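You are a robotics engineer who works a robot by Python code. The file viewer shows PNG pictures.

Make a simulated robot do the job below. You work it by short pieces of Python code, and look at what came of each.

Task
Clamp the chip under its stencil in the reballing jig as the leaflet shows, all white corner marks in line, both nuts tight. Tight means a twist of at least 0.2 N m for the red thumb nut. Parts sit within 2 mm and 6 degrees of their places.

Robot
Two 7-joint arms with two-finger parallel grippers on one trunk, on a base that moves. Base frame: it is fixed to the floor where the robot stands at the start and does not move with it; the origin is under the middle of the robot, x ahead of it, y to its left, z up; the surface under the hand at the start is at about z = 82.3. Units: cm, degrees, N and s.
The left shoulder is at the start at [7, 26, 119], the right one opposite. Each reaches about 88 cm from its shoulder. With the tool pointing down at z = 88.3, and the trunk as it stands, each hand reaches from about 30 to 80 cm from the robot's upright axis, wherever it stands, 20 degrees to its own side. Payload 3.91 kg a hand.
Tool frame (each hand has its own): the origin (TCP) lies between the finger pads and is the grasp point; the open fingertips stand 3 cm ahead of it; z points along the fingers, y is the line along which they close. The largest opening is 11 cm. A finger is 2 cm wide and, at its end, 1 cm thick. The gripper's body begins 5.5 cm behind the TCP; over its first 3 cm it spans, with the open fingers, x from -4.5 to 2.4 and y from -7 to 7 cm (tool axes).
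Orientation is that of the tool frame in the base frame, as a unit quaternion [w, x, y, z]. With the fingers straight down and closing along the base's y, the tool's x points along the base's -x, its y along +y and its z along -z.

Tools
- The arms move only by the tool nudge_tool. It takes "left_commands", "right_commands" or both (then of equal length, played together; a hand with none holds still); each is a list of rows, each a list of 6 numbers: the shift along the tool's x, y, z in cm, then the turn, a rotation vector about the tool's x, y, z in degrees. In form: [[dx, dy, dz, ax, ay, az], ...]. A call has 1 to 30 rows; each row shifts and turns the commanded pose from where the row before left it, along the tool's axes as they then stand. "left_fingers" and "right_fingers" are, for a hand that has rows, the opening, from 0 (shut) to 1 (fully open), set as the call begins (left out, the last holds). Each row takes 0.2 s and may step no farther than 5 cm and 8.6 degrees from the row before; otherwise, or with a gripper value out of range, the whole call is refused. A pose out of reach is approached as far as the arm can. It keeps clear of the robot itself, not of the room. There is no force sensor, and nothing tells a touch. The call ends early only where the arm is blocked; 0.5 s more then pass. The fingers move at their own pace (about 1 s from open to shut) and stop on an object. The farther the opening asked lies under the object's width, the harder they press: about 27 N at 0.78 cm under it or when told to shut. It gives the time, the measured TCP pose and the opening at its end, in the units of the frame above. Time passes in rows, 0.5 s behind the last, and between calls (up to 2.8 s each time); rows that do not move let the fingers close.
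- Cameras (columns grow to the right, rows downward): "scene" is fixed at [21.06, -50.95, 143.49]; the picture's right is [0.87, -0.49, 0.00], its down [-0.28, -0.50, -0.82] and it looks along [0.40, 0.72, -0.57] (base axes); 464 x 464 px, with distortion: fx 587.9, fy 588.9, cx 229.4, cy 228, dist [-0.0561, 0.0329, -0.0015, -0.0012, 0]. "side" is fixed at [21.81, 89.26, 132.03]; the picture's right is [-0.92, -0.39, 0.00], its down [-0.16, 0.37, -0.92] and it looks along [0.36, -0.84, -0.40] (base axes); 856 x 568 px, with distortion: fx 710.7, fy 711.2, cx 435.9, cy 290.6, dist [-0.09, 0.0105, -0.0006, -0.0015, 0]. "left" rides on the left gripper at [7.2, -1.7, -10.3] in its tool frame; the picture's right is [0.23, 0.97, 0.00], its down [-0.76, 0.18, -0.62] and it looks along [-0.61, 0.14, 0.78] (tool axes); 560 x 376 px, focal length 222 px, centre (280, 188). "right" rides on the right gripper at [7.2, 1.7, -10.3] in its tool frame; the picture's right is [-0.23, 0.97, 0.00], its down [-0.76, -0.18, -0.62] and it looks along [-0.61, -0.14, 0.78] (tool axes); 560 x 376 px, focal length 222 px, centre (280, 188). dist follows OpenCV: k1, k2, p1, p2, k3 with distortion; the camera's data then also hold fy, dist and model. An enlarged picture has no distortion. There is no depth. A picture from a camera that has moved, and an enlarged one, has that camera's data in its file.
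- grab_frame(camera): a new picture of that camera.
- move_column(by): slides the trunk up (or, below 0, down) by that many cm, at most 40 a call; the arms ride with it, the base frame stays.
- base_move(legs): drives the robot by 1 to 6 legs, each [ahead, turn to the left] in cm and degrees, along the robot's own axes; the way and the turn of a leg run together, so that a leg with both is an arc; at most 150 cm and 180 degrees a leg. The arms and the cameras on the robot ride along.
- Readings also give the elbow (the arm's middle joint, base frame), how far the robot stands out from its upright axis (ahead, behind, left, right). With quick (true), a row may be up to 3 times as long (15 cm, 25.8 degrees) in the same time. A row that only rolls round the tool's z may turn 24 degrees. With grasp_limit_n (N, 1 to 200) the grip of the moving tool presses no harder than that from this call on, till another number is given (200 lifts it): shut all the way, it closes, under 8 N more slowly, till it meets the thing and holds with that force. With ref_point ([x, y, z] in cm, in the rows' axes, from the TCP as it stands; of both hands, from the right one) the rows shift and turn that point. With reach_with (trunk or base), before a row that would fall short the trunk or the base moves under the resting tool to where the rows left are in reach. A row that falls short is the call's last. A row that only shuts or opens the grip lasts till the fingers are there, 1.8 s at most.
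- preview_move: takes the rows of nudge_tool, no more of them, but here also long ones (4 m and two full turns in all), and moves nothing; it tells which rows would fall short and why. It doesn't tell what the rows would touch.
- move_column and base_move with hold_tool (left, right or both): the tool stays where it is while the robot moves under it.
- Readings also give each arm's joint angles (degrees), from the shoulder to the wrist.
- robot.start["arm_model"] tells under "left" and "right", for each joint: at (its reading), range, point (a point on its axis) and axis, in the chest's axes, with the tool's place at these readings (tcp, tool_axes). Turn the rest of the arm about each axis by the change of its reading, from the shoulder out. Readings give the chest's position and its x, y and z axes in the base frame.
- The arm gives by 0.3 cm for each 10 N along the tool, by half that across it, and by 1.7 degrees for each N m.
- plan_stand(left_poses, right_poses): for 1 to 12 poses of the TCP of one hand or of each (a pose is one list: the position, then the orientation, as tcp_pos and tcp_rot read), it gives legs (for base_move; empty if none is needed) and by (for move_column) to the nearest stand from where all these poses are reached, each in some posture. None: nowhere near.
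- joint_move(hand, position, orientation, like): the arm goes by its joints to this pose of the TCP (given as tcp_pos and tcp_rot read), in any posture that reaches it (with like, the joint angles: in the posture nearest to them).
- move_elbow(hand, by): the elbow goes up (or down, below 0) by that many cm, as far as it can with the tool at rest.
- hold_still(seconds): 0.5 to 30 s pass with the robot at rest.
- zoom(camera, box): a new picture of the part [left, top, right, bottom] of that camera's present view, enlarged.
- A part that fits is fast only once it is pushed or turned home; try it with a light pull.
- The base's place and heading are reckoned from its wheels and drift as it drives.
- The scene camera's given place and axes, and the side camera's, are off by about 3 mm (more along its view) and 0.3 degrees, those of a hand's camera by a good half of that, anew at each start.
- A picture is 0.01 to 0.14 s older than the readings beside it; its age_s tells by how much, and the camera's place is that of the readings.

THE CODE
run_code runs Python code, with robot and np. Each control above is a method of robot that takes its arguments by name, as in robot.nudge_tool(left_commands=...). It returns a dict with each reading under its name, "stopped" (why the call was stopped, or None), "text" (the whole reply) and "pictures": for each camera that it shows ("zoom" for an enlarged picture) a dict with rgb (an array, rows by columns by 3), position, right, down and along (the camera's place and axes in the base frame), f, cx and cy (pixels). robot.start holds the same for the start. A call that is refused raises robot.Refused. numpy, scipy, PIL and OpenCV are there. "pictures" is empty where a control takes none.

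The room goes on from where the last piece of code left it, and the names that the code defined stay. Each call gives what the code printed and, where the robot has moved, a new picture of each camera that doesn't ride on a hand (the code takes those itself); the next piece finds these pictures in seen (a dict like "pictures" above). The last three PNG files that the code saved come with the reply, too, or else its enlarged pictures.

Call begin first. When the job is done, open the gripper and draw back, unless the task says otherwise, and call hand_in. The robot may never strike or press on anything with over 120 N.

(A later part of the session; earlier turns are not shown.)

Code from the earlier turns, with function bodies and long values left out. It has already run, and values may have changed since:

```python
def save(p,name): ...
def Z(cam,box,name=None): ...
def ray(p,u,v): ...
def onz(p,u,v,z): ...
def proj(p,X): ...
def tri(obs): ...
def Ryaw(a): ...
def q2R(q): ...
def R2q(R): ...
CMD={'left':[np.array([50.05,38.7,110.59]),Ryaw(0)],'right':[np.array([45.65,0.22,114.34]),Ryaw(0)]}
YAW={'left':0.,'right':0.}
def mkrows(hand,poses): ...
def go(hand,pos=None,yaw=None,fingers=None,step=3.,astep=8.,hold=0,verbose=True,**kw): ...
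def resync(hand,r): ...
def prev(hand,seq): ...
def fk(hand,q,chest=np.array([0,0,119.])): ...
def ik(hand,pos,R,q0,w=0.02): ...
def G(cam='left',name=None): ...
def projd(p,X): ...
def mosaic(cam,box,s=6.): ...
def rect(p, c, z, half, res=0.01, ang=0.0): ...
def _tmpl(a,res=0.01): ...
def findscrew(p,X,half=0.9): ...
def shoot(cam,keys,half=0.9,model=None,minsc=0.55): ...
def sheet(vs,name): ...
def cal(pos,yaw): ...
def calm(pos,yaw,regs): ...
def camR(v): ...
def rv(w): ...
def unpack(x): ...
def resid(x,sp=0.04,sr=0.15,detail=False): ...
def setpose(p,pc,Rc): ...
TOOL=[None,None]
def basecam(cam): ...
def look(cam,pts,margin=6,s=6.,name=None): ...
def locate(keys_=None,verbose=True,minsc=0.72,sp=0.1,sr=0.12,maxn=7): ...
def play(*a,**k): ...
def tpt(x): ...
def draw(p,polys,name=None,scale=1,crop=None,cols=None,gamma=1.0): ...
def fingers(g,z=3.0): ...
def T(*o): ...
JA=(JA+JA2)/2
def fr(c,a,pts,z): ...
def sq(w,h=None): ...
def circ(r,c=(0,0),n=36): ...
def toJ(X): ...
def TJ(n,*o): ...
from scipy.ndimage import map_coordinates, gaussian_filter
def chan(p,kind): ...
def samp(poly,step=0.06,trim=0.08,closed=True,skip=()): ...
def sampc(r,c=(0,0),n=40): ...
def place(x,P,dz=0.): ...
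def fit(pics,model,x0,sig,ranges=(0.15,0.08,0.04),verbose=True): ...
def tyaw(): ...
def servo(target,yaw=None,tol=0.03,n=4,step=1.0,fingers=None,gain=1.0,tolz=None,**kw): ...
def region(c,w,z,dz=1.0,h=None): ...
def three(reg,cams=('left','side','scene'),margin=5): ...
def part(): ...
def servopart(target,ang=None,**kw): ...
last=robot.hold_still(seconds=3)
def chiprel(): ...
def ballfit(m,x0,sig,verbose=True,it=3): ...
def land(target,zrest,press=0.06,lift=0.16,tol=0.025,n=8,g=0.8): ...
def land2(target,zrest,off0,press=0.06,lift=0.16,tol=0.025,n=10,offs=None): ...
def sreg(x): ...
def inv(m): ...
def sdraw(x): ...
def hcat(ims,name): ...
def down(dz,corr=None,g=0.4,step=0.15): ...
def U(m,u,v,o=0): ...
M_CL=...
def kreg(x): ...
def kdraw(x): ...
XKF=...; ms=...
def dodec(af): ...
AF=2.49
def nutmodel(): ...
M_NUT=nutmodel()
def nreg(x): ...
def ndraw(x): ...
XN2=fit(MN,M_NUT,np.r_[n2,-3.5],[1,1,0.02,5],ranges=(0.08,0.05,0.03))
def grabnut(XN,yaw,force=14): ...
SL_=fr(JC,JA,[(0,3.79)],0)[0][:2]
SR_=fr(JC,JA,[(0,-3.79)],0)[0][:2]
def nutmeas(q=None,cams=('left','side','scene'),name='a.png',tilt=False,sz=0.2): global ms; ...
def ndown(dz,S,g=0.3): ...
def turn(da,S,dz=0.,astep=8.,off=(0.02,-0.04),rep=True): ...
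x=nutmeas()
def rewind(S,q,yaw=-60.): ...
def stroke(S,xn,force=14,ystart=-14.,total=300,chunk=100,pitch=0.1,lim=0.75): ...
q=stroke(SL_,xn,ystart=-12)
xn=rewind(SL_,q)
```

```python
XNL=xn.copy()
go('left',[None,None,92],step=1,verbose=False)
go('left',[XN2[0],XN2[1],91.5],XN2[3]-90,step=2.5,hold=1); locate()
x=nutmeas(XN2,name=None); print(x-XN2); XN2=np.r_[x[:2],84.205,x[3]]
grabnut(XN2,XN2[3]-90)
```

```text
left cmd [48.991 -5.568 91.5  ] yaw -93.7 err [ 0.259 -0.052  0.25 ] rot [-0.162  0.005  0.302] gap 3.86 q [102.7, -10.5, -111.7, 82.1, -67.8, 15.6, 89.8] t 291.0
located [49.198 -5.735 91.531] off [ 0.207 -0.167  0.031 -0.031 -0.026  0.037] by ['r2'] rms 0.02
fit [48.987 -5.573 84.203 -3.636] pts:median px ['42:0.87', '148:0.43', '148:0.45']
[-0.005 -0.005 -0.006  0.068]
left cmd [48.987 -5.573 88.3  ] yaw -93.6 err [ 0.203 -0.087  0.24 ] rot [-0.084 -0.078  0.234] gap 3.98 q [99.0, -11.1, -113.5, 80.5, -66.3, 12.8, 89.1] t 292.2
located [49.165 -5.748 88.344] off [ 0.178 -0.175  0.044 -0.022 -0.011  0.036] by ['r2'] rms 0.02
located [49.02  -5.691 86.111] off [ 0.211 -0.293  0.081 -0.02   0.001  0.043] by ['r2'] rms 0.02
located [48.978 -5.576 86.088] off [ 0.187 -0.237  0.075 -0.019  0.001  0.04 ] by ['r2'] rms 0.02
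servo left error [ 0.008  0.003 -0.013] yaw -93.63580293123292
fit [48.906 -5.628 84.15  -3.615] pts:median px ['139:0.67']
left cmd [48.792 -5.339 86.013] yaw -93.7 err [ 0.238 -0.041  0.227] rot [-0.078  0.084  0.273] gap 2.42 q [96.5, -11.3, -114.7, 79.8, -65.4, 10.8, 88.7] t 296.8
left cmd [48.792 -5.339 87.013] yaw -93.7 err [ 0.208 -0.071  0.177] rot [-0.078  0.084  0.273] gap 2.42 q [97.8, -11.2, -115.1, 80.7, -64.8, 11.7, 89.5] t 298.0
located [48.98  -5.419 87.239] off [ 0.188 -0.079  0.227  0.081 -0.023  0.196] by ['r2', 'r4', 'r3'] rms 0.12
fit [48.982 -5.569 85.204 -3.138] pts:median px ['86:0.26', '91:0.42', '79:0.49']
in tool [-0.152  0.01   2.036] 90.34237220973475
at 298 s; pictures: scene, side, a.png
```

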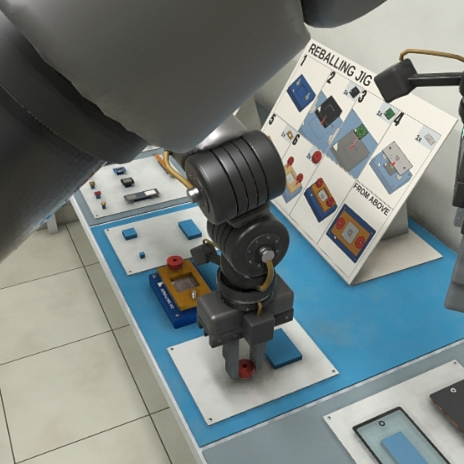

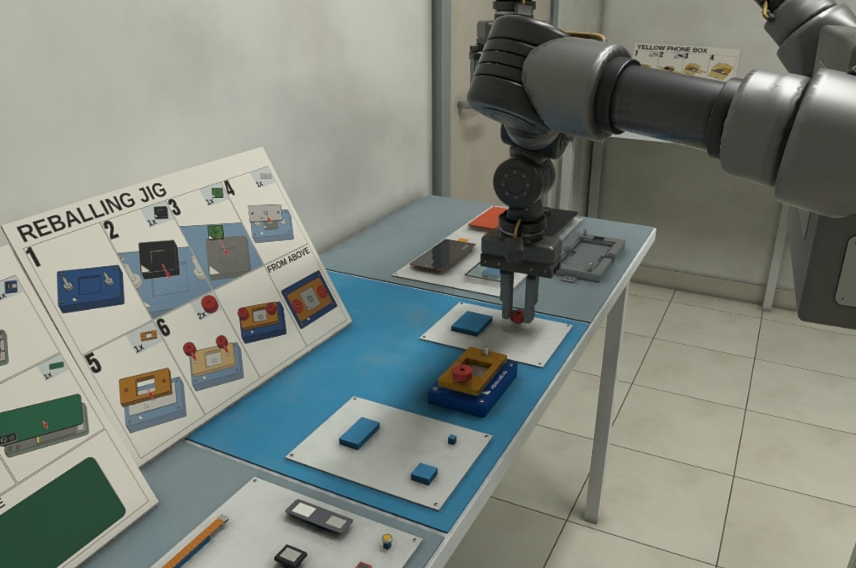

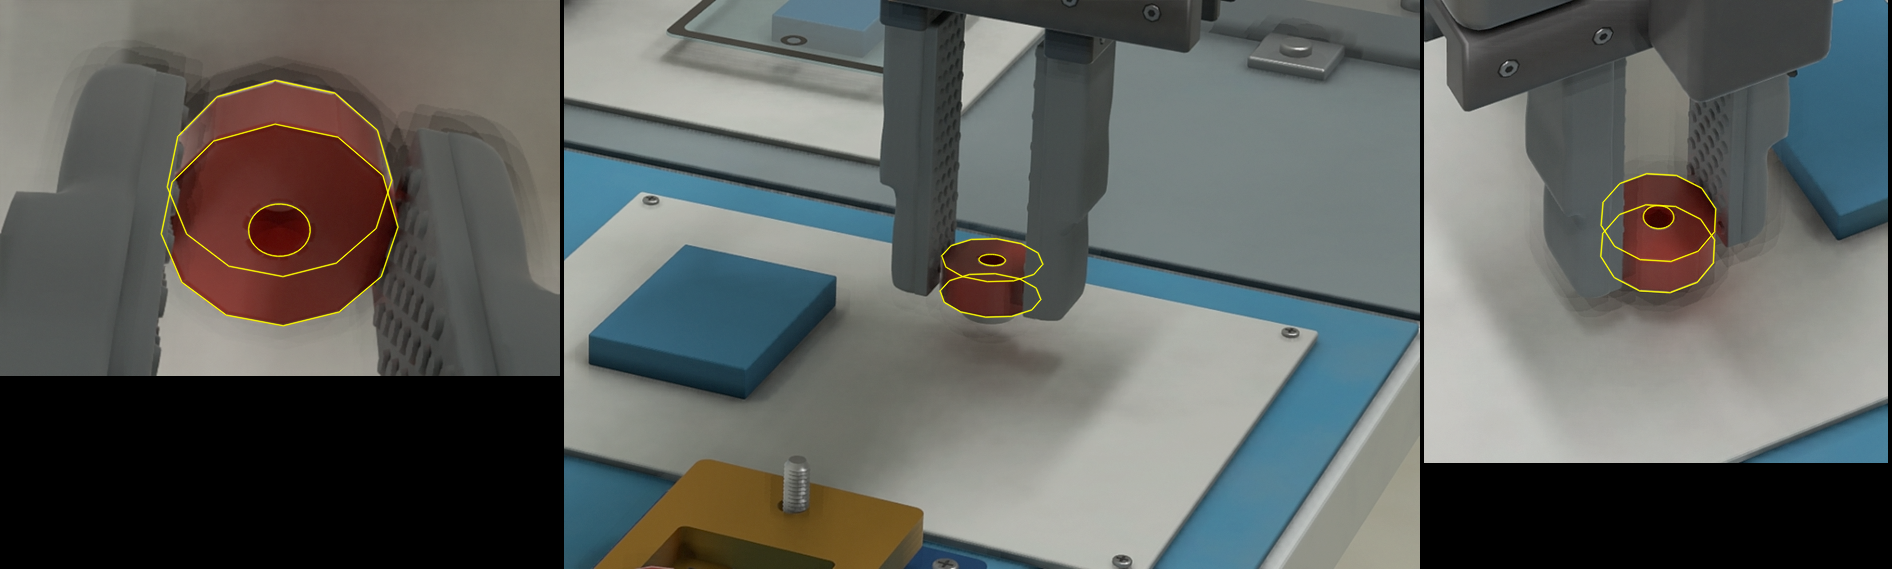

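```python
CMD['left'][0]=CMD['left'][0]+np.array([0.2,-0.05,0.2])
INH=np.array([-0.152,0.01,2.036]); INA=90.3
go('left',[None,None,91.8],step=1.2,verbose=False)
w=SR_-(Ryaw(-25)@INH)[:2]
go('left',[w[0],w[1],91.8],-25,step=2,hold=1)
go('left',[w[0],w[1],90.8],step=0.5,hold=2); locate()
x=nutmeas(); INH=TOOL[1].T@(x[:3]-TOOL[0]); INA=x[3]-tyaw(); print(INH,INA,x[:2]-SR_,x[2])
```

```text
left cmd [48.819  9.441 91.8  ] yaw -25.0 err [-0.289  0.029 -0.02 ] rot [-0.087  0.137  0.042] gap 2.42 q [101.5, 13.1, -108.3, 104.4, -72.1, 7.0, 155.7] t 301.6
left cmd [48.819  9.441 90.8  ] yaw -25.0 err [-0.209  0.049 -0.04 ] rot [0.    0.    0.042] gap 2.42 q [100.4, 12.7, -108.8, 103.7, -71.6, 6.0, 155.2] t 302.4
located [48.723  9.41  90.803] off [-0.096 -0.031  0.003  0.088  0.207 -0.053] by ['j2', 'j1', 'r1', 'l2', 'r2', 'l3', 'l4'] rms 0.27
fit [48.861  9.357 88.76  64.709] pts:median px ['115:0.48', '54:0.42', '6:1.63']
[-0.156  0.011  2.042] 89.76249327748975 [-0.1   -0.028] 88.76009415061986
at 302 s; pictures: scene, side, a.png
```

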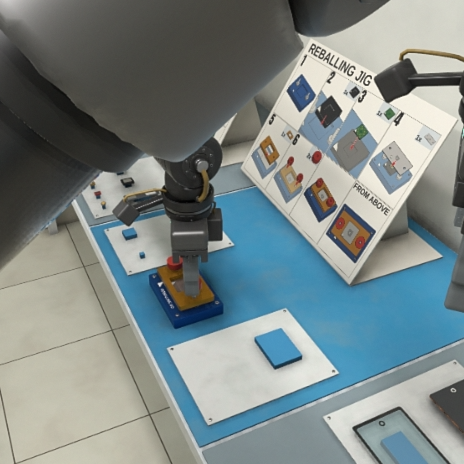

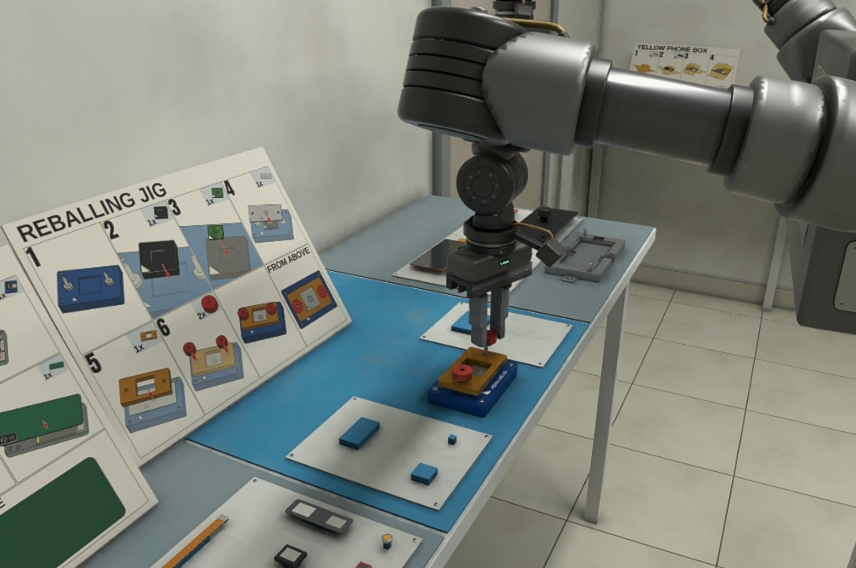

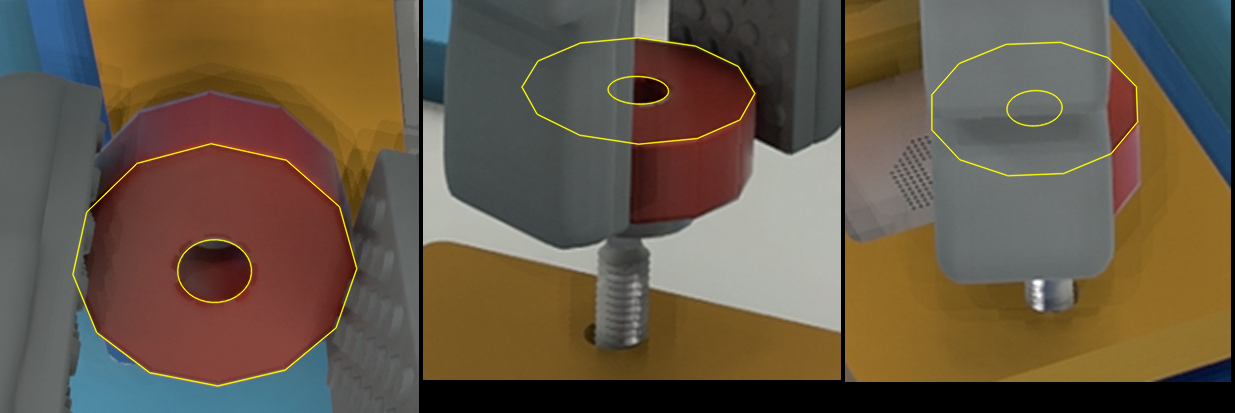

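```python
d=ndown(0.2,SR_,g=0.8)
for i in range(3):
    if np.abs(part()[:2]-SR_).max()<0.06: break
    d=ndown(0.0,SR_,g=0.4)
for dz in [0.15,0.15,0.15,0.15,0.15,0.15,0.1,0.1,0.1]:
    d=ndown(dz,SR_)
    if d[2]>0.17: break
x=nutmeas(); print(TOOL[1].T@(x[:3]-TOOL[0]))
```

```text
cmd z 90.600 nut-stud [0.079 0.025] top 88.619 off [ 0.003  0.001  0.062  0.055  0.201 -0.046]
cmd z 90.600 nut-stud [0.01  0.036] top 88.680 off [-0.035  0.021  0.123  0.065  0.205 -0.059]
cmd z 90.450 nut-stud [-0.038 -0.017] top 88.410 off [-0.08  -0.02   0.003  0.067  0.198 -0.059]
cmd z 90.300 nut-stud [-0.02  -0.008] top 88.286 off [-0.072 -0.017  0.029  0.063  0.217 -0.051]
cmd z 90.150 nut-stud [-0.044  0.02 ] top 88.132 off [-0.103  0.008  0.024  0.071  0.213 -0.06 ]
cmd z 90.000 nut-stud [-0.012  0.028] top 87.976 off [-0.082  0.023  0.018  0.066  0.247 -0.055]
cmd z 89.850 nut-stud [0.012 0.018] top 87.813 off [-0.062  0.021  0.006  0.063  0.245 -0.058]
cmd z 89.700 nut-stud [ 0.    -0.035] top 87.646 off [-0.07  -0.028 -0.011  0.126  0.254 -0.066]
cmd z 89.600 nut-stud [-0.005  0.002] top 87.542 off [-0.075 -0.003 -0.015  0.144  0.26  -0.059]
cmd z 89.500 nut-stud [-0.004  0.001] top 87.538 off [-0.075 -0.002  0.08   0.127  0.261 -0.05 ]
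cmd z 89.400 nut-stud [-0.003  0.001] top 87.536 off [-0.076 -0.003  0.179  0.154  0.239 -0.077]
fit [48.94   9.389 87.513 66.434] pts:median px ['120:0.49', '75:0.95', '11:0.54']
[-0.139  0.006  2.065]
at 310 s; pictures: scene, side, a.png
```

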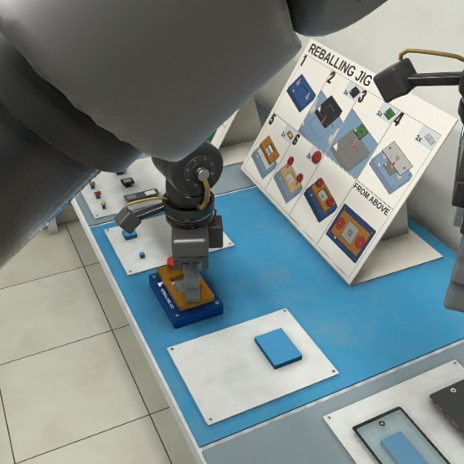

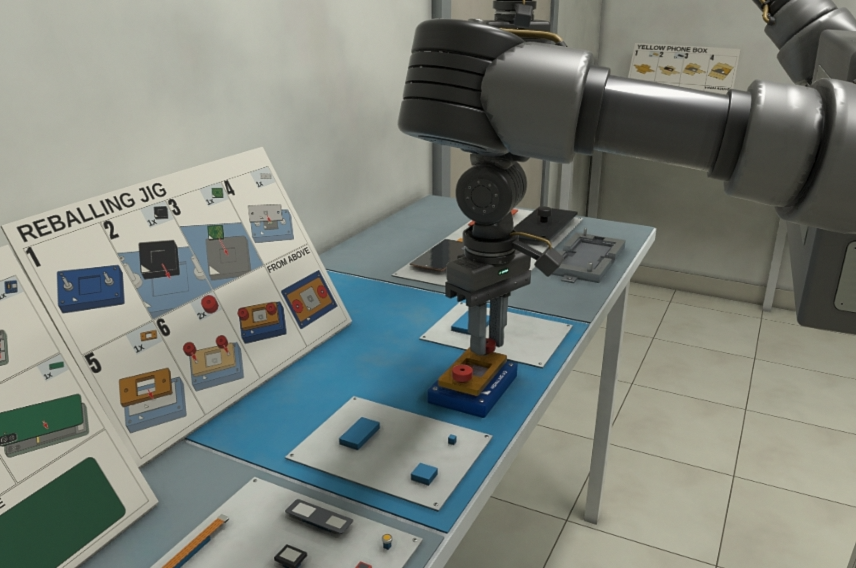

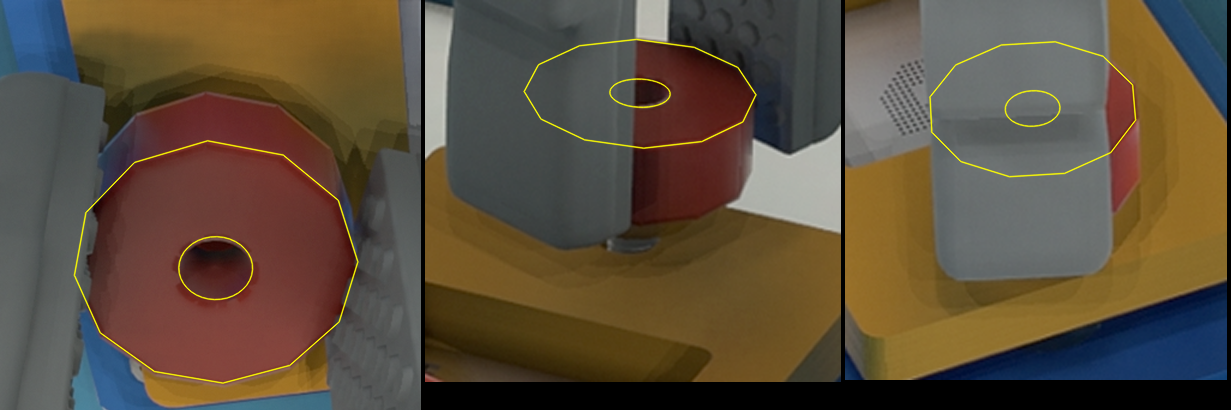

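```python
INH=np.array([-0.145,0.008,2.055])
OFF=np.array([-0.05,-0.01])
def turn(da,S,dz=0.,astep=8.,rep=True):
    n=max(1,int(np.ceil(abs(da)/astep))); y0=YAW['left']; z0=CMD['left'][0][2]; poses=[]
    for k in range(1,n+1):
        R=Ryaw(y0+da*k/n); poses.append((np.r_[S-OFF-(R@INH)[:2],z0+dz*k/n],R))
    poses.append(poses[-1]); YAW['left']=y0+da; play('left',poses,verbose=False)
    d=locate(verbose=False,maxn=5); q=part()
    if rep: print('yaw %.1f cmd z %.3f'%(YAW['left'],CMD['left'][0][2]),'nut-stud',q[:2]-S,'top %.3f'%q[2],'off',d,'gap',last['left_finger_gap'],'q7',last['left_joint angles'][6])
    return d
d=turn(0,SR_,dz=0.06)
for i in range(5):
    d=turn(-60,SR_,dz=-0.015)
    if abs(d[5])>0.9: break
q=np.r_[SR_,87.43,tyaw()+90]
INH=np.array([0,0,1.87])
def rewind(S,q,yaw=-60.):
    go('left',fingers=0.35,hold=3,verbose=False)
    go('left',[S[0]-OFF[0],S[1]-OFF[1],q[2]+1.87],verbose=False)
    go('left',yaw=yaw,astep=20,hold=1,verbose=False); d=locate(verbose=False,maxn=5)
    q=q.copy(); q[:2]=S
    ms_=three(np.r_[nreg(q),[[q[0],q[1],85.6]]])
    x=fit(ms_,M_NUT,q,[1,1,0.2,10],ranges=(0.12,0.08,0.04),verbose=False); x=fit(ms_,M_NUT,x,[1,1,0.2,10],ranges=(0.08,0.04))
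    hcat([draw(m,ndraw(x)[:2],scale=2 if m['cam']!='left' else 1.2,gamma=0.8,crop=np.r_[nreg(x),place(x[:4],circ(2,n=8),-2.2)]) for m in ms_],'a.png')
    print('nut-stud',x[:2]-S,'top %.3f'%x[2],'angle mod 30: %.1f'%(x[3]%30),'free off',d)
    return x
xn=rewind(SR_,q)
```

```text
yaw -25.0 cmd z 89.460 nut-stud [-0.012  0.003] top 87.522 off [-0.054 -0.013  0.117  0.174  0.23  -0.115] gap 2.4 q7 154.5
yaw -85.0 cmd z 89.445 nut-stud [-0.004 -0.006] top 87.487 off [-0.063 -0.015  0.096 -0.041 -0.247  0.07 ] gap 2.39 q7 95.8
yaw -145.0 cmd z 89.430 nut-stud [-0.007  0.003] top 87.474 off [-0.065 -0.005  0.099 -0.029 -0.205  0.2  ] gap 2.39 q7 37.5
yaw -205.0 cmd z 89.415 nut-stud [ 0.001 -0.001] top 87.451 off [-0.05  -0.009  0.091 -0.056 -0.035 -0.013] gap 2.39 q7 -20.8
yaw -265.0 cmd z 89.400 nut-stud [0.001 0.005] top 87.432 off [-0.049 -0.006  0.086  0.034 -0.    -0.049] gap 2.39 q7 -80.5
yaw -325.0 cmd z 89.385 nut-stud [ 0.004 -0.001] top 87.419 off [-0.049 -0.009  0.089 -0.073 -0.073  0.164] gap 2.39 q7 -139.0
fit [  48.961    9.381   87.441 -227.895] pts:median px ['116:0.55', '122:0.32', '99:0.39']
nut-stud [ 0.    -0.004] top 87.441 angle mod 30: 12.1 free off [-0.119 -0.039  0.085  0.182 -0.114  0.179]
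at 326 s; pictures: scene, side, a.png
```

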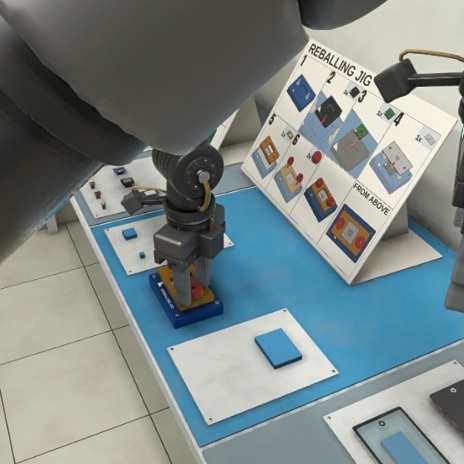

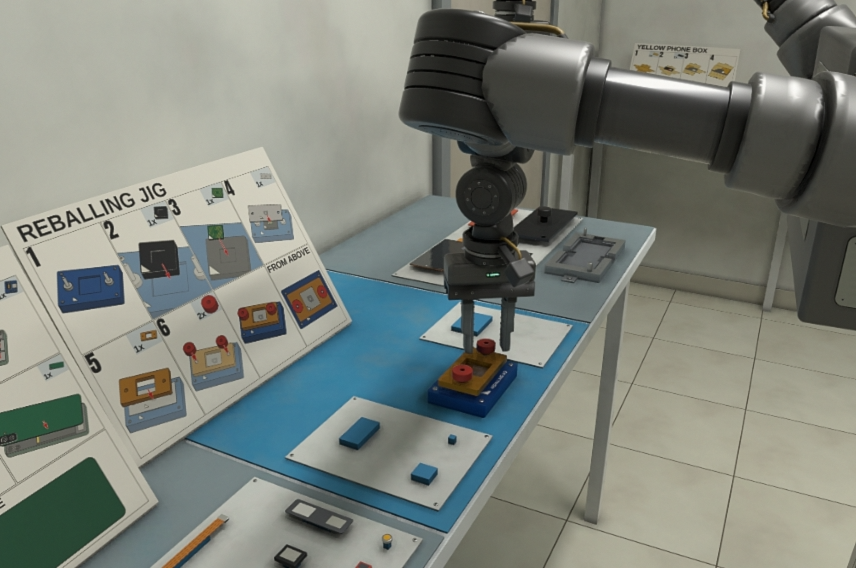

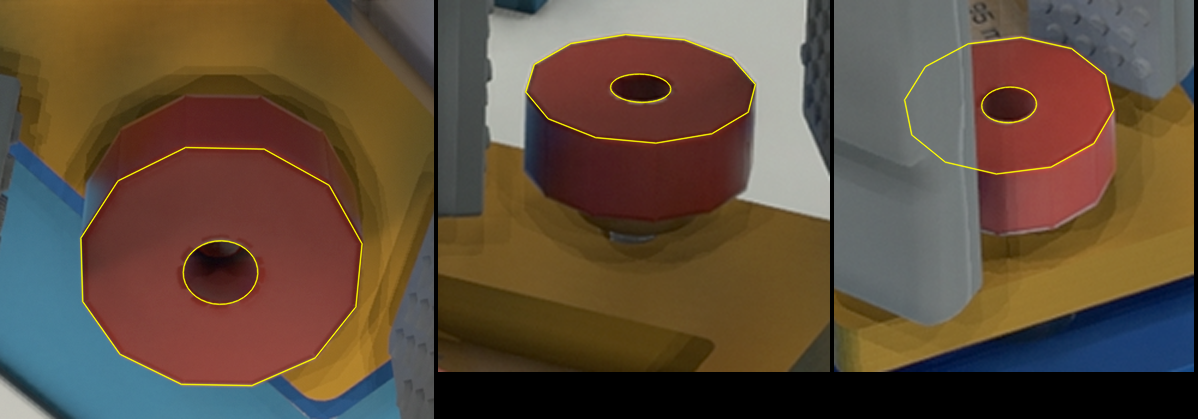

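```python
OFF=np.array([-0.07,-0.02])
def stroke(S,xn,force=14,ystart=-16.,total=300,chunk=100,pitch=0.1,lim=0.75):
    y0=ystart-((ystart-(xn[3]-90))%30)
    go('left',[S[0]-OFF[0],S[1]-OFF[1],xn[2]+1.85],y0,astep=12,hold=1,verbose=False)
    go('left',fingers=0.0,hold=5,grasp_limit_n=force,verbose=False)
    d=turn(0,S); done=0; g0=last['left_finger_gap']
    while done<total:
        d=turn(-chunk,S,dz=-pitch*chunk/360); done+=chunk
        if abs(d[5])>lim or last['left_finger_gap']>g0+0.05: print('resistance'); break
    return np.r_[S,xn[2]-pitch*done/360,tyaw()+90]
q=stroke(SR_,xn); xn=rewind(SR_,q)
q=stroke(SR_,xn); xn=rewind(SR_,q)
```

```text
yaw -17.9 cmd z 89.291 nut-stud [ 0.006 -0.015] top 87.542 off [-0.055 -0.041  0.121  0.204  0.297  0.227] gap 2.45 q7 161.1
yaw -117.9 cmd z 89.263 nut-stud [-0.01   0.018] top 87.531 off [-0.08  -0.002  0.139  0.008 -0.011  0.117] gap 2.44 q7 63.9
yaw -217.9 cmd z 89.235 nut-stud [-0.     0.009] top 87.493 off [-0.075 -0.006  0.128 -0.158 -0.124  0.035] gap 2.44 q7 -33.3
yaw -317.9 cmd z 89.207 nut-stud [ 0.011 -0.003] top 87.464 off [-0.061 -0.02   0.126 -0.074 -0.07   0.263] gap 2.44 q7 -132.5
fit [  48.961    9.379   87.358 -228.668] pts:median px ['114:0.41', '130:0.25', '104:0.39']
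nut-stud [ 0.001 -0.006] top 87.358 angle mod 30: 11.3 free off [-0.118  0.073  0.126  0.115 -0.085  0.309]
yaw -18.7 cmd z 89.208 nut-stud [-0.085  0.014] top 87.509 off [-0.149 -0.009  0.17   0.072  0.191  0.313] gap 2.54 q7 160.8
yaw -118.7 cmd z 89.180 nut-stud [0.038 0.096] top 87.488 off [-0.03   0.073  0.178  0.094  0.075  0.283] gap 2.54 q7 63.9
yaw -218.7 cmd z 89.153 nut-stud [ 0.072 -0.059] top 87.467 off [-0.001 -0.077  0.184 -0.069 -0.078  0.263] gap 2.54 q7 -33.5
yaw -318.7 cmd z 89.125 nut-stud [-0.046 -0.056] top 87.437 off [-0.105 -0.07   0.183 -0.17   0.314  0.144] gap 2.54 q7 -133.8
fit [  48.961    9.379   87.272 -228.181] pts:median px ['112:0.41', '133:0.28', '97:0.31']
nut-stud [ 0.    -0.007] top 87.272 angle mod 30: 11.8 free off [-0.092  0.077  0.197  0.131 -0.028  0.46 ]
at 361 s; pictures: scene, side, a.png
```

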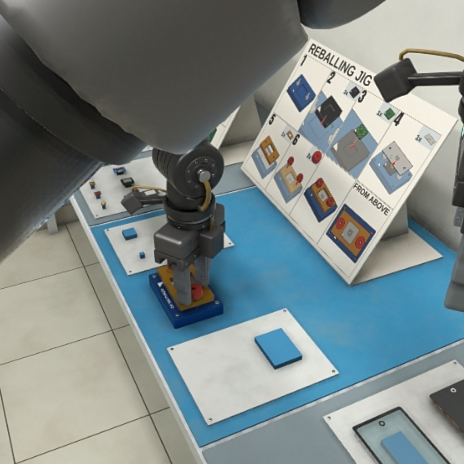

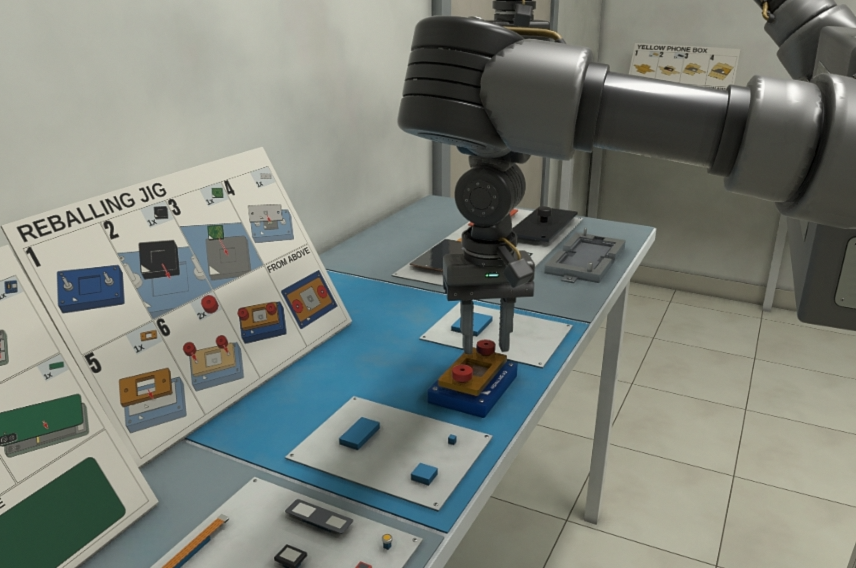

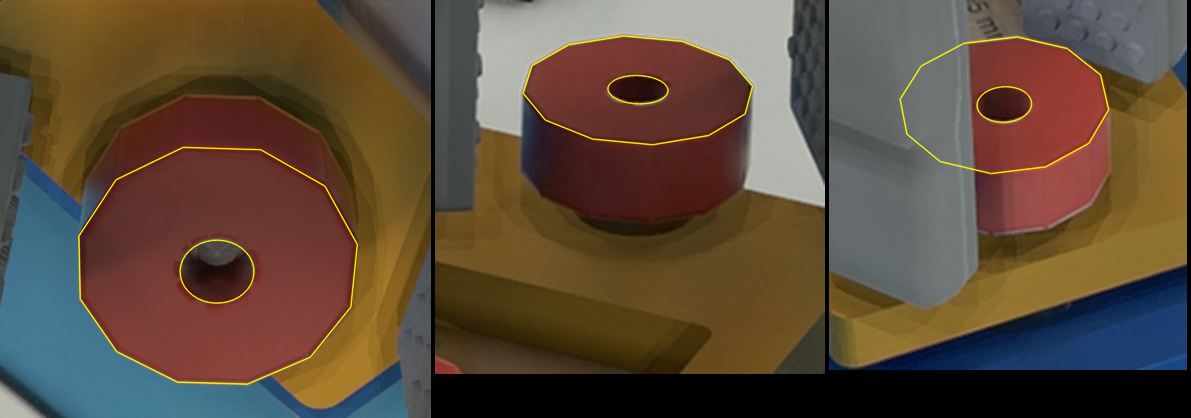

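```python
def rebase(d):
    CMD['left'][0]=CMD['left'][0]+np.array(d[:3]); YAW['left']+=d[3]; CMD['left'][1]=Ryaw(YAW['left'])
rebase([-0.09,0.03,0.17,0.3]); OFF=np.array([0.,0.])
q=stroke(SR_,xn,total=240,chunk=80); xn=rewind(SR_,q)
def nutangle(S,z,guess):
    q=np.r_[S,z,guess]; ms_=three(nreg(q),margin=2); best=None
    for da in (-8,0,8):
        x=fit(ms_,M_NUT,q+[0,0,0,da],[0.02,0.02,0.05,20],ranges=(0.07,0.05,0.04,0.03),verbose=False)
        best=[x] if best is None else best+[x]
    a=np.array([((b[3]-guess+15)%30)-15 for b in best]); k=np.argsort(a)[1]
    x=best[k].copy(); x[3]=guess+a[k]; return x,ms_,np.ptp(a)
def creep(S,xn,n,da=12,astep=4):
    global ms
    for i in range(n):
        a0=xn[3]; y0=tyaw()
        d=turn(-da,S,astep=astep,dz=-0.1*da/360,rep=False)
        xn,ms,sp=nutangle(S,xn[2],a0-da*0.6)
        print('yaw %.1f wrist %.1f nut %.1f (spread %.1f) top %.3f lag %.2f gap %.2f q7 %.0f'%(YAW['left'],tyaw()-y0,xn[3]-a0,sp,xn[2],d[5],last['left_finger_gap'],last['left_joint angles'][6]))
        if xn[3]-a0>-da*0.6 or d[5]>0.9: print('nut lags'); break
    return xn
def regrip(S,xn,force,ystart=-40.):
    y0=ystart-((ystart-(xn[3]-90))%30)
    go('left',[S[0]-OFF[0],S[1]-OFF[1],xn[2]+1.85],y0,astep=12,hold=1,verbose=False); d=locate(verbose=False,maxn=5); print('free',d)
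    go('left',fingers=0.0,hold=6,grasp_limit_n=force,verbose=False)
    d=turn(0,S); return nutangle(S,xn[2],xn[3])[0]
xn=regrip(SR_,xn,14); xn=creep(SR_,xn,20)
hcat([draw(m,ndraw(xn)[:2],scale=2 if m['cam']!='left' else 1.2,gamma=0.8,crop=nreg(xn)) for m in ms],'a.png')
```

```text
yaw -18.2 cmd z 89.122 nut-stud [ 0.023 -0.025] top 87.311 off [ 0.03  -0.035  0.059  0.323  0.226 -0.06 ] gap 2.43 q7 161.2
yaw -98.2 cmd z 89.100 nut-stud [-0.019 -0.029] top 87.262 off [-0.019 -0.033  0.032  0.121 -0.023  0.054] gap 2.42 q7 83.2
yaw -178.2 cmd z 89.078 nut-stud [-0.025  0.005] top 87.337 off [-0.02   0.009  0.13  -0.111  0.168  0.139] gap 2.35 q7 6.4
yaw -258.2 cmd z 89.056 nut-stud [0.003 0.024] top 87.322 off [0.004 0.022 0.137 0.051 0.027 0.045] gap 2.35 q7 -73.6
fit [  48.959    9.378   87.209 -160.411] pts:median px ['121:0.52', '133:0.30', '101:0.52']
nut-stud [-0.002 -0.007] top 87.209 angle mod 30: 19.6 free off [ 0.024  0.028  0.19   0.103 -0.068 -0.015]
free [-0.028 -0.033  0.144  0.09   0.062  0.394]
yaw -40.4 cmd z 89.059 nut-stud [ 0.005 -0.019] top 87.297 off [ 0.009 -0.022  0.108  0.103  0.117 -0.053] gap 2.49 q7 138.7
yaw -52.4 wrist -11.6 nut -10.5 (spread 6.3) top 87.197 lag 0.34 gap 2.48 q7 128
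yaw -64.4 wrist -12.2 nut -12.8 (spread 12.8) top 87.204 lag 0.13 gap 2.48 q7 116
yaw -76.4 wrist -11.9 nut -11.5 (spread 8.8) top 87.197 lag 0.19 gap 2.48 q7 104
yaw -88.4 wrist -12.1 nut -12.1 (spread 8.2) top 87.194 lag 0.09 gap 2.48 q7 92
yaw -100.4 wrist -11.9 nut -12.6 (spread 10.3) top 87.198 lag 0.14 gap 2.48 q7 81
yaw -112.4 wrist -12.1 nut -11.7 (spread 1.4) top 87.193 lag 0.02 gap 2.43 q7 69
yaw -124.4 wrist -11.7 nut -12.5 (spread 9.9) top 87.187 lag 0.36 gap 2.43 q7 58
yaw -136.4 wrist -12.0 nut -12.1 (spread 10.2) top 87.180 lag 0.37 gap 2.43 q7 46
yaw -148.4 wrist -12.0 nut -11.8 (spread 12.0) top 87.187 lag 0.37 gap 2.42 q7 35
yaw -160.4 wrist -12.3 nut -12.8 (spread 13.6) top 87.179 lag 0.03 gap 2.42 q7 23
yaw -172.4 wrist -12.1 nut -12.6 (spread 12.8) top 87.155 lag -0.03 gap 2.42 q7 11
yaw -184.4 wrist -12.1 nut -11.3 (spread 11.8) top 87.144 lag -0.11 gap 2.42 q7 -0
yaw -196.4 wrist -11.8 nut -12.5 (spread 15.2) top 87.096 lag 0.09 gap 2.41 q7 -12
yaw -208.4 wrist -11.9 nut -13.0 (spread 8.3) top 87.101 lag 0.19 gap 2.41 q7 -23
yaw -220.4 wrist -12.2 nut -12.1 (spread 8.8) top 87.137 lag 0.03 gap 2.39 q7 -36
yaw -232.4 wrist -12.0 nut -12.1 (spread 14.6) top 87.143 lag 0.01 gap 2.39 q7 -47
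yaw -244.4 wrist -11.6 nut -12.4 (spread 20.4) top 87.155 lag 0.39 gap 2.38 q7 -60
yaw -256.4 wrist -12.1 nut -12.2 (spread 13.2) top 87.155 lag 0.26 gap 2.38 q7 -71
yaw -268.4 wrist -12.2 nut -12.7 (spread 15.8) top 87.153 lag 0.07 gap 2.38 q7 -84
yaw -280.4 wrist -12.1 nut -12.9 (spread 18.8) top 87.150 lag -0.05 gap 2.35 q7 -95
at 401 s; pictures: scene, side, a.png
```

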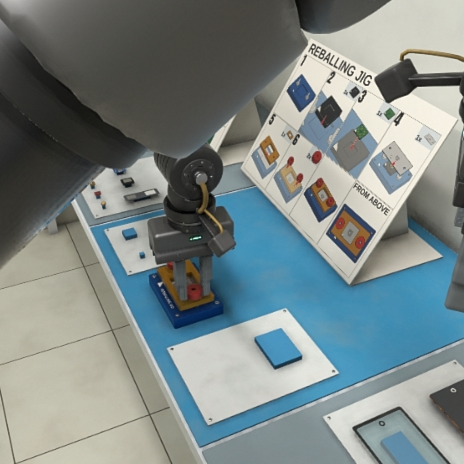

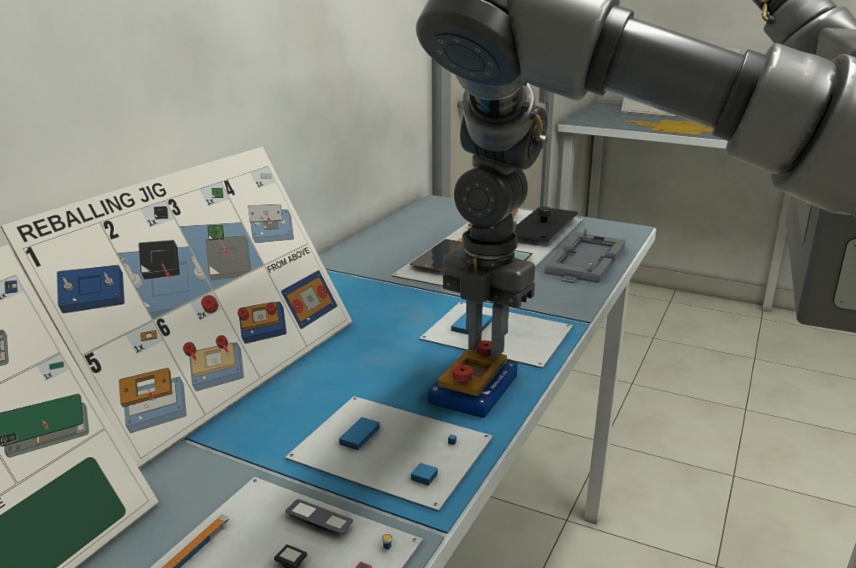

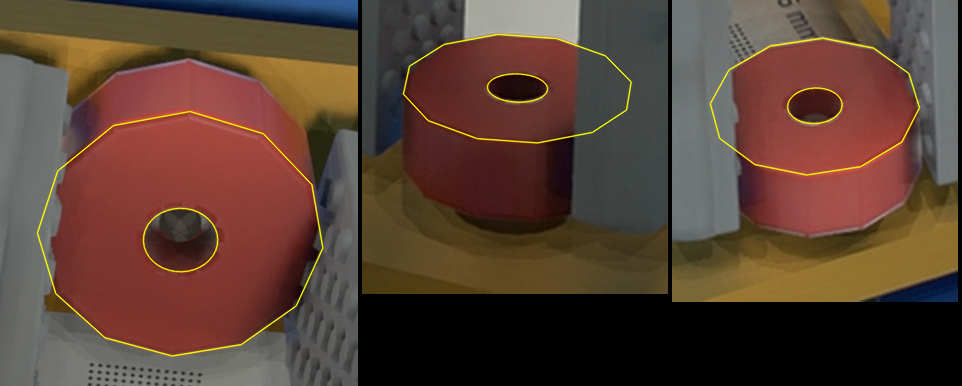

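```python
xn=rewind(SR_,xn)
ms=three(kreg(XKF))
x=fit(ms,M_CL,XKF,[1,1,1,3,3,3]); print('clamp',toJ(x[:3]),x[3]-JA)
ims=[]
for S,z in((SR_,xn[2]),(SL_,XNL[2])):
    c=np.r_[S,z,0]
    ims.append(draw(ms[1],[place(np.r_[S,x[2],0],circ(0.75))],scale=5,gamma=0.55,crop=np.r_[place(c,circ(1.3)),place(c,circ(1.3),-1.7)]))
hcat(ims,'b.png')
```

```text
fit [  48.958    9.382   87.148 -405.113] pts:median px ['120:0.55', '134:0.27', '96:0.37']
nut-stud [-0.003 -0.003] top 87.148 angle mod 30: 14.9 free off [ 0.058  0.044  0.243  0.113 -0.104  0.151]
fit [49.25  13.212 85.675 -3.365  0.033 -0.246] pts:median px ['186:0.14', '161:0.17', '122:0.13']
clamp [ 0.065  0.047 85.675] -0.00848946203235501
at 407 s; pictures: scene, side, a.png, b.png
```

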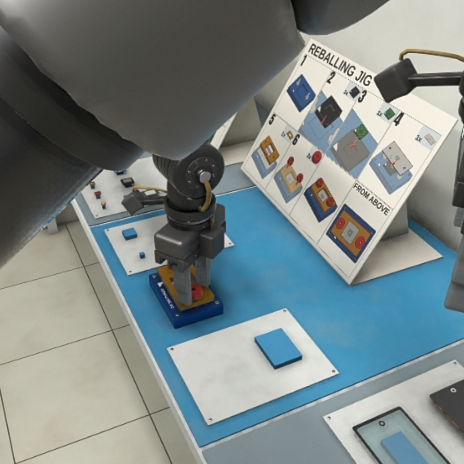

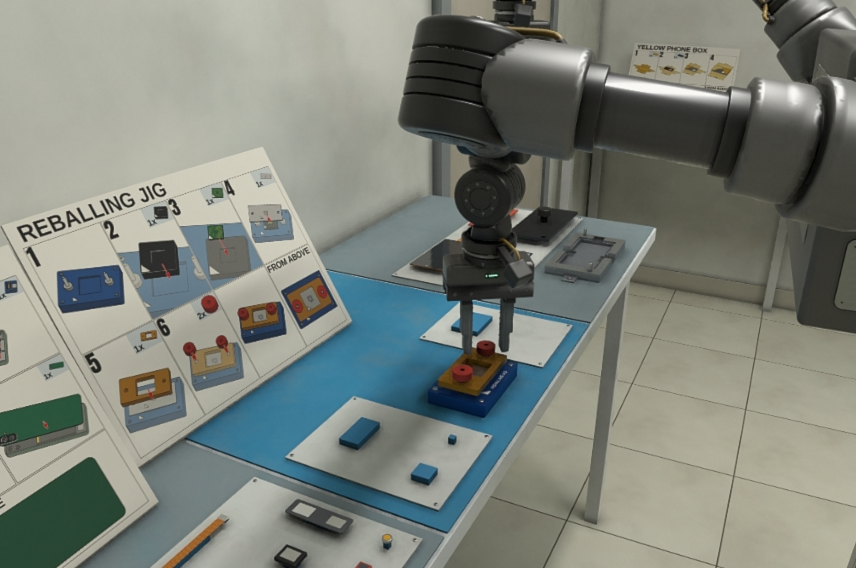

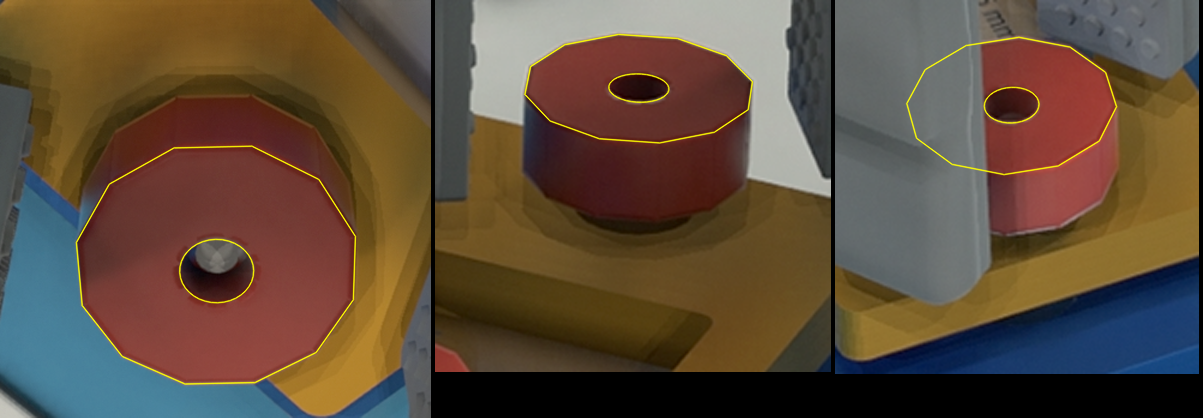

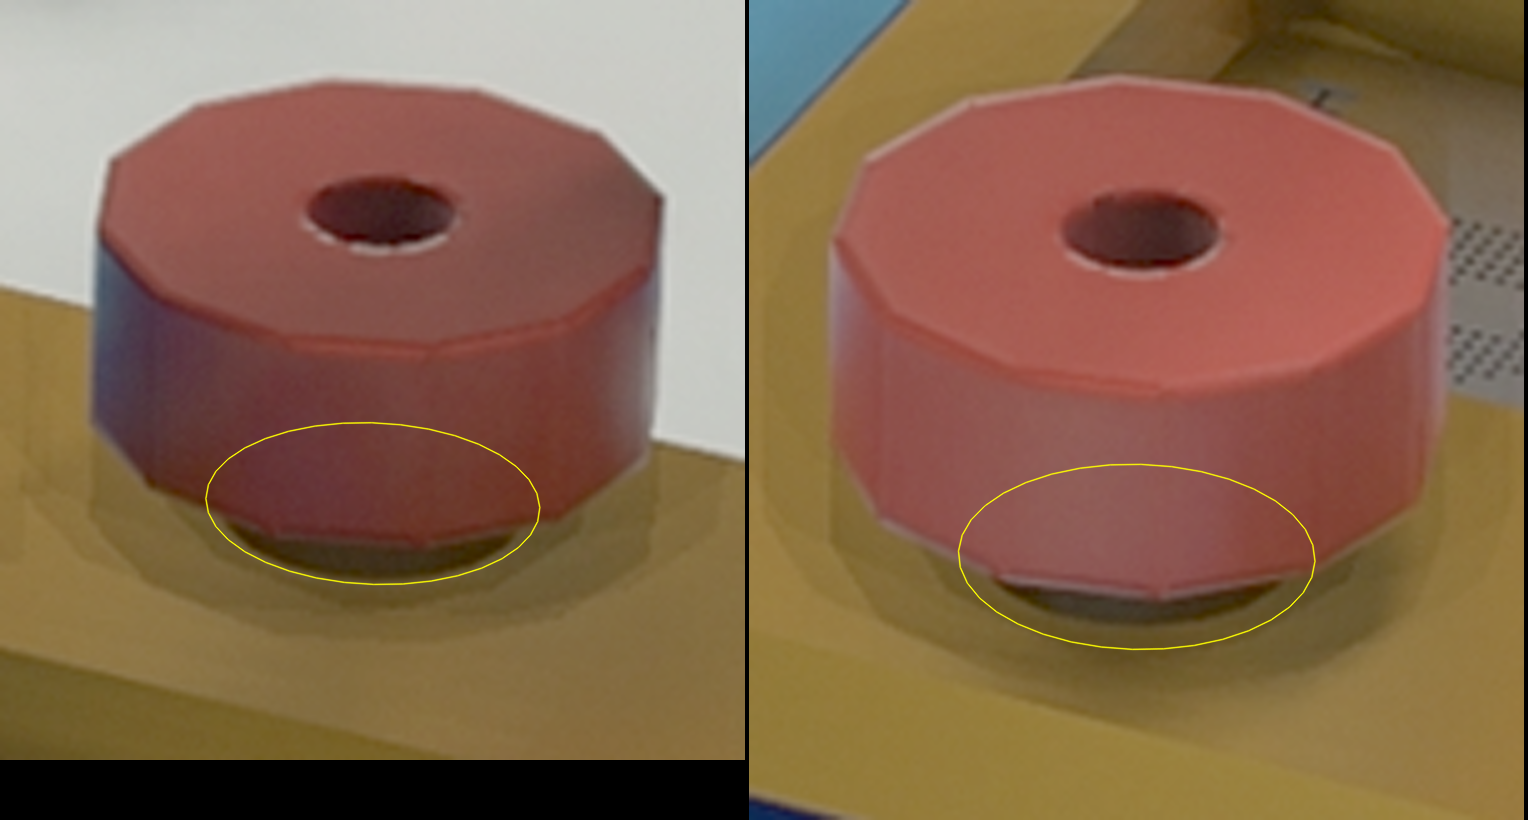

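```python
rebase([0.02,0.02,0.18,0.1])
xn=regrip(SR_,xn,14); xn=creep(SR_,xn,22)
hcat([draw(m,ndraw(xn)[:2],scale=2 if m['cam']!='left' else 1.2,gamma=0.8,crop=nreg(xn)) for m in ms],'a.png')
```

```text
free [-0.016  0.016  0.045  0.149 -0.047  0.076]
yaw -45.1 cmd z 88.998 nut-stud [-0.033  0.018] top 87.144 off [-0.03   0.014  0.016  0.131  0.078  0.007] gap 2.43 q7 134.2
yaw -57.1 wrist -12.1 nut -2.6 (spread 4.5) top 87.145 lag -0.06 gap 2.36 q7 122
nut lags
at 412 s; pictures: scene, side, a.png
```

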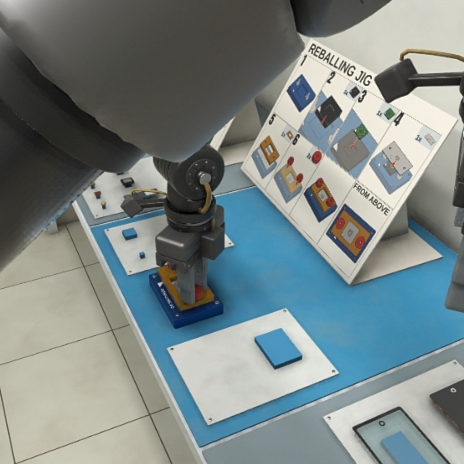

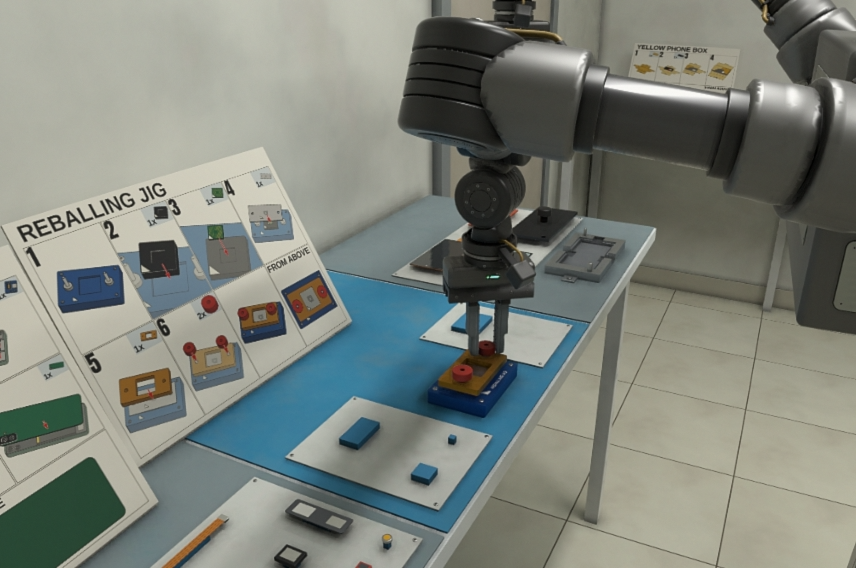

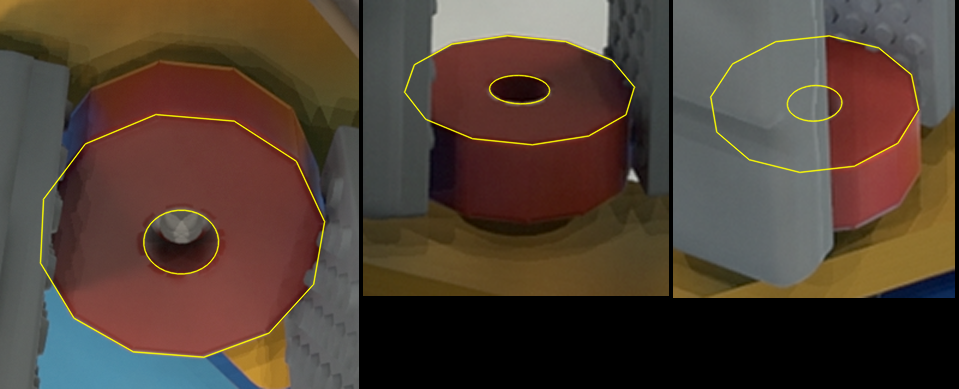

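```python
def nutangle(S,z,guess,cams=('left','side','scene')):
    q=np.r_[S,z,guess]; ms_=three(nreg(q),cams,margin=2)
    P,N=samp(dodec(AF),0.04,0.04); sc=[]; angs=np.arange(-15,15,0.5)
    x=fit(ms_,M_NUT,q,[0.02,0.02,0.01,20],ranges=(0.07,0.05,0.04),verbose=False)
    best=[]
    for da in (-10,-5,0,5,10):
        y=x.copy(); y[3]=guess+da
        y=fit(ms_,M_NUT,y,[0.01,0.01,0.01,30],ranges=(0.07,0.06,0.05,0.04,0.03),verbose=False)
        s=0
        for m in ms_:
            img=chan(m,'red'); a=proj(m,place(y,P-0.025*N)); b=proj(m,place(y,P+0.025*N))
            s+=np.clip(map_coordinates(img,a.T[::-1],order=1)-map_coordinates(img,b.T[::-1],order=1),0,60).sum()
        best.append((s,y))
    y=max(best,key=lambda t:t[0])[1]; y[3]=guess+((y[3]-guess+15)%30)-15
    return y,ms_,0.
def creep(S,xn,n,da=12,astep=4,stop=True):
    global ms
    for i in range(n):
        a0=xn[3]; y0=tyaw()
        d=turn(-da,S,astep=astep,dz=0,rep=False)
        xn,ms,sp=nutangle(S,xn[2],a0-da*0.5)
        print('yaw %.1f wrist %.1f nut %.1f rel %.1f top %.3f lag %.2f gap %.2f q7 %.0f'%(YAW['left'],tyaw()-y0,xn[3]-a0,(xn[3]-tyaw()+15)%30-15,xn[2],d[5],last['left_finger_gap'],last['left_joint angles'][6]),d[:5])
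        if (stop and xn[3]-a0>-da*0.5) or d[5]>1.3: print('nut lags'); break
    return xn
xn=creep(SR_,xn,8,da=6,astep=3,stop=False)
hcat([draw(m,ndraw(xn)[:2],scale=2 if m['cam']!='left' else 1.2,gamma=0.8,crop=nreg(xn)) for m in ms],'a.png')
```

```text
yaw -63.1 wrist -5.8 nut -5.6 rel 8.3 top 87.144 lag 0.10 gap 2.36 q7 117 [-0.007 -0.02   0.054  0.103 -0.076]
yaw -69.1 wrist -6.1 nut -6.3 rel 8.0 top 87.141 lag 0.03 gap 2.36 q7 111 [-0.01  -0.02   0.054  0.104 -0.139]
yaw -75.1 wrist -5.7 nut -5.6 rel 8.2 top 87.137 lag 0.30 gap 2.36 q7 105 [-0.01  -0.019  0.053  0.111 -0.152]
yaw -81.1 wrist -6.1 nut -6.2 rel 8.1 top 87.135 lag 0.19 gap 2.36 q7 99 [-0.014 -0.02   0.042  0.029 -0.169]
yaw -87.1 wrist -5.8 nut -6.0 rel 7.9 top 87.133 lag 0.40 gap 2.36 q7 93 [-0.012 -0.018  0.045  0.029 -0.125]
yaw -93.1 wrist -6.0 nut -5.8 rel 8.1 top 87.138 lag 0.40 gap 2.36 q7 87 [-0.012 -0.017  0.044  0.006 -0.14 ]
yaw -99.1 wrist -6.2 nut -6.5 rel 7.8 top 87.136 lag 0.23 gap 2.36 q7 81 [-0.011 -0.016  0.046  0.012 -0.1  ]
yaw -105.1 wrist -5.8 nut -5.4 rel 8.2 top 87.138 lag 0.40 gap 2.36 q7 76 [-0.016 -0.021  0.04  -0.01  -0.107]
at 418 s; pictures: scene, side, a.png
```

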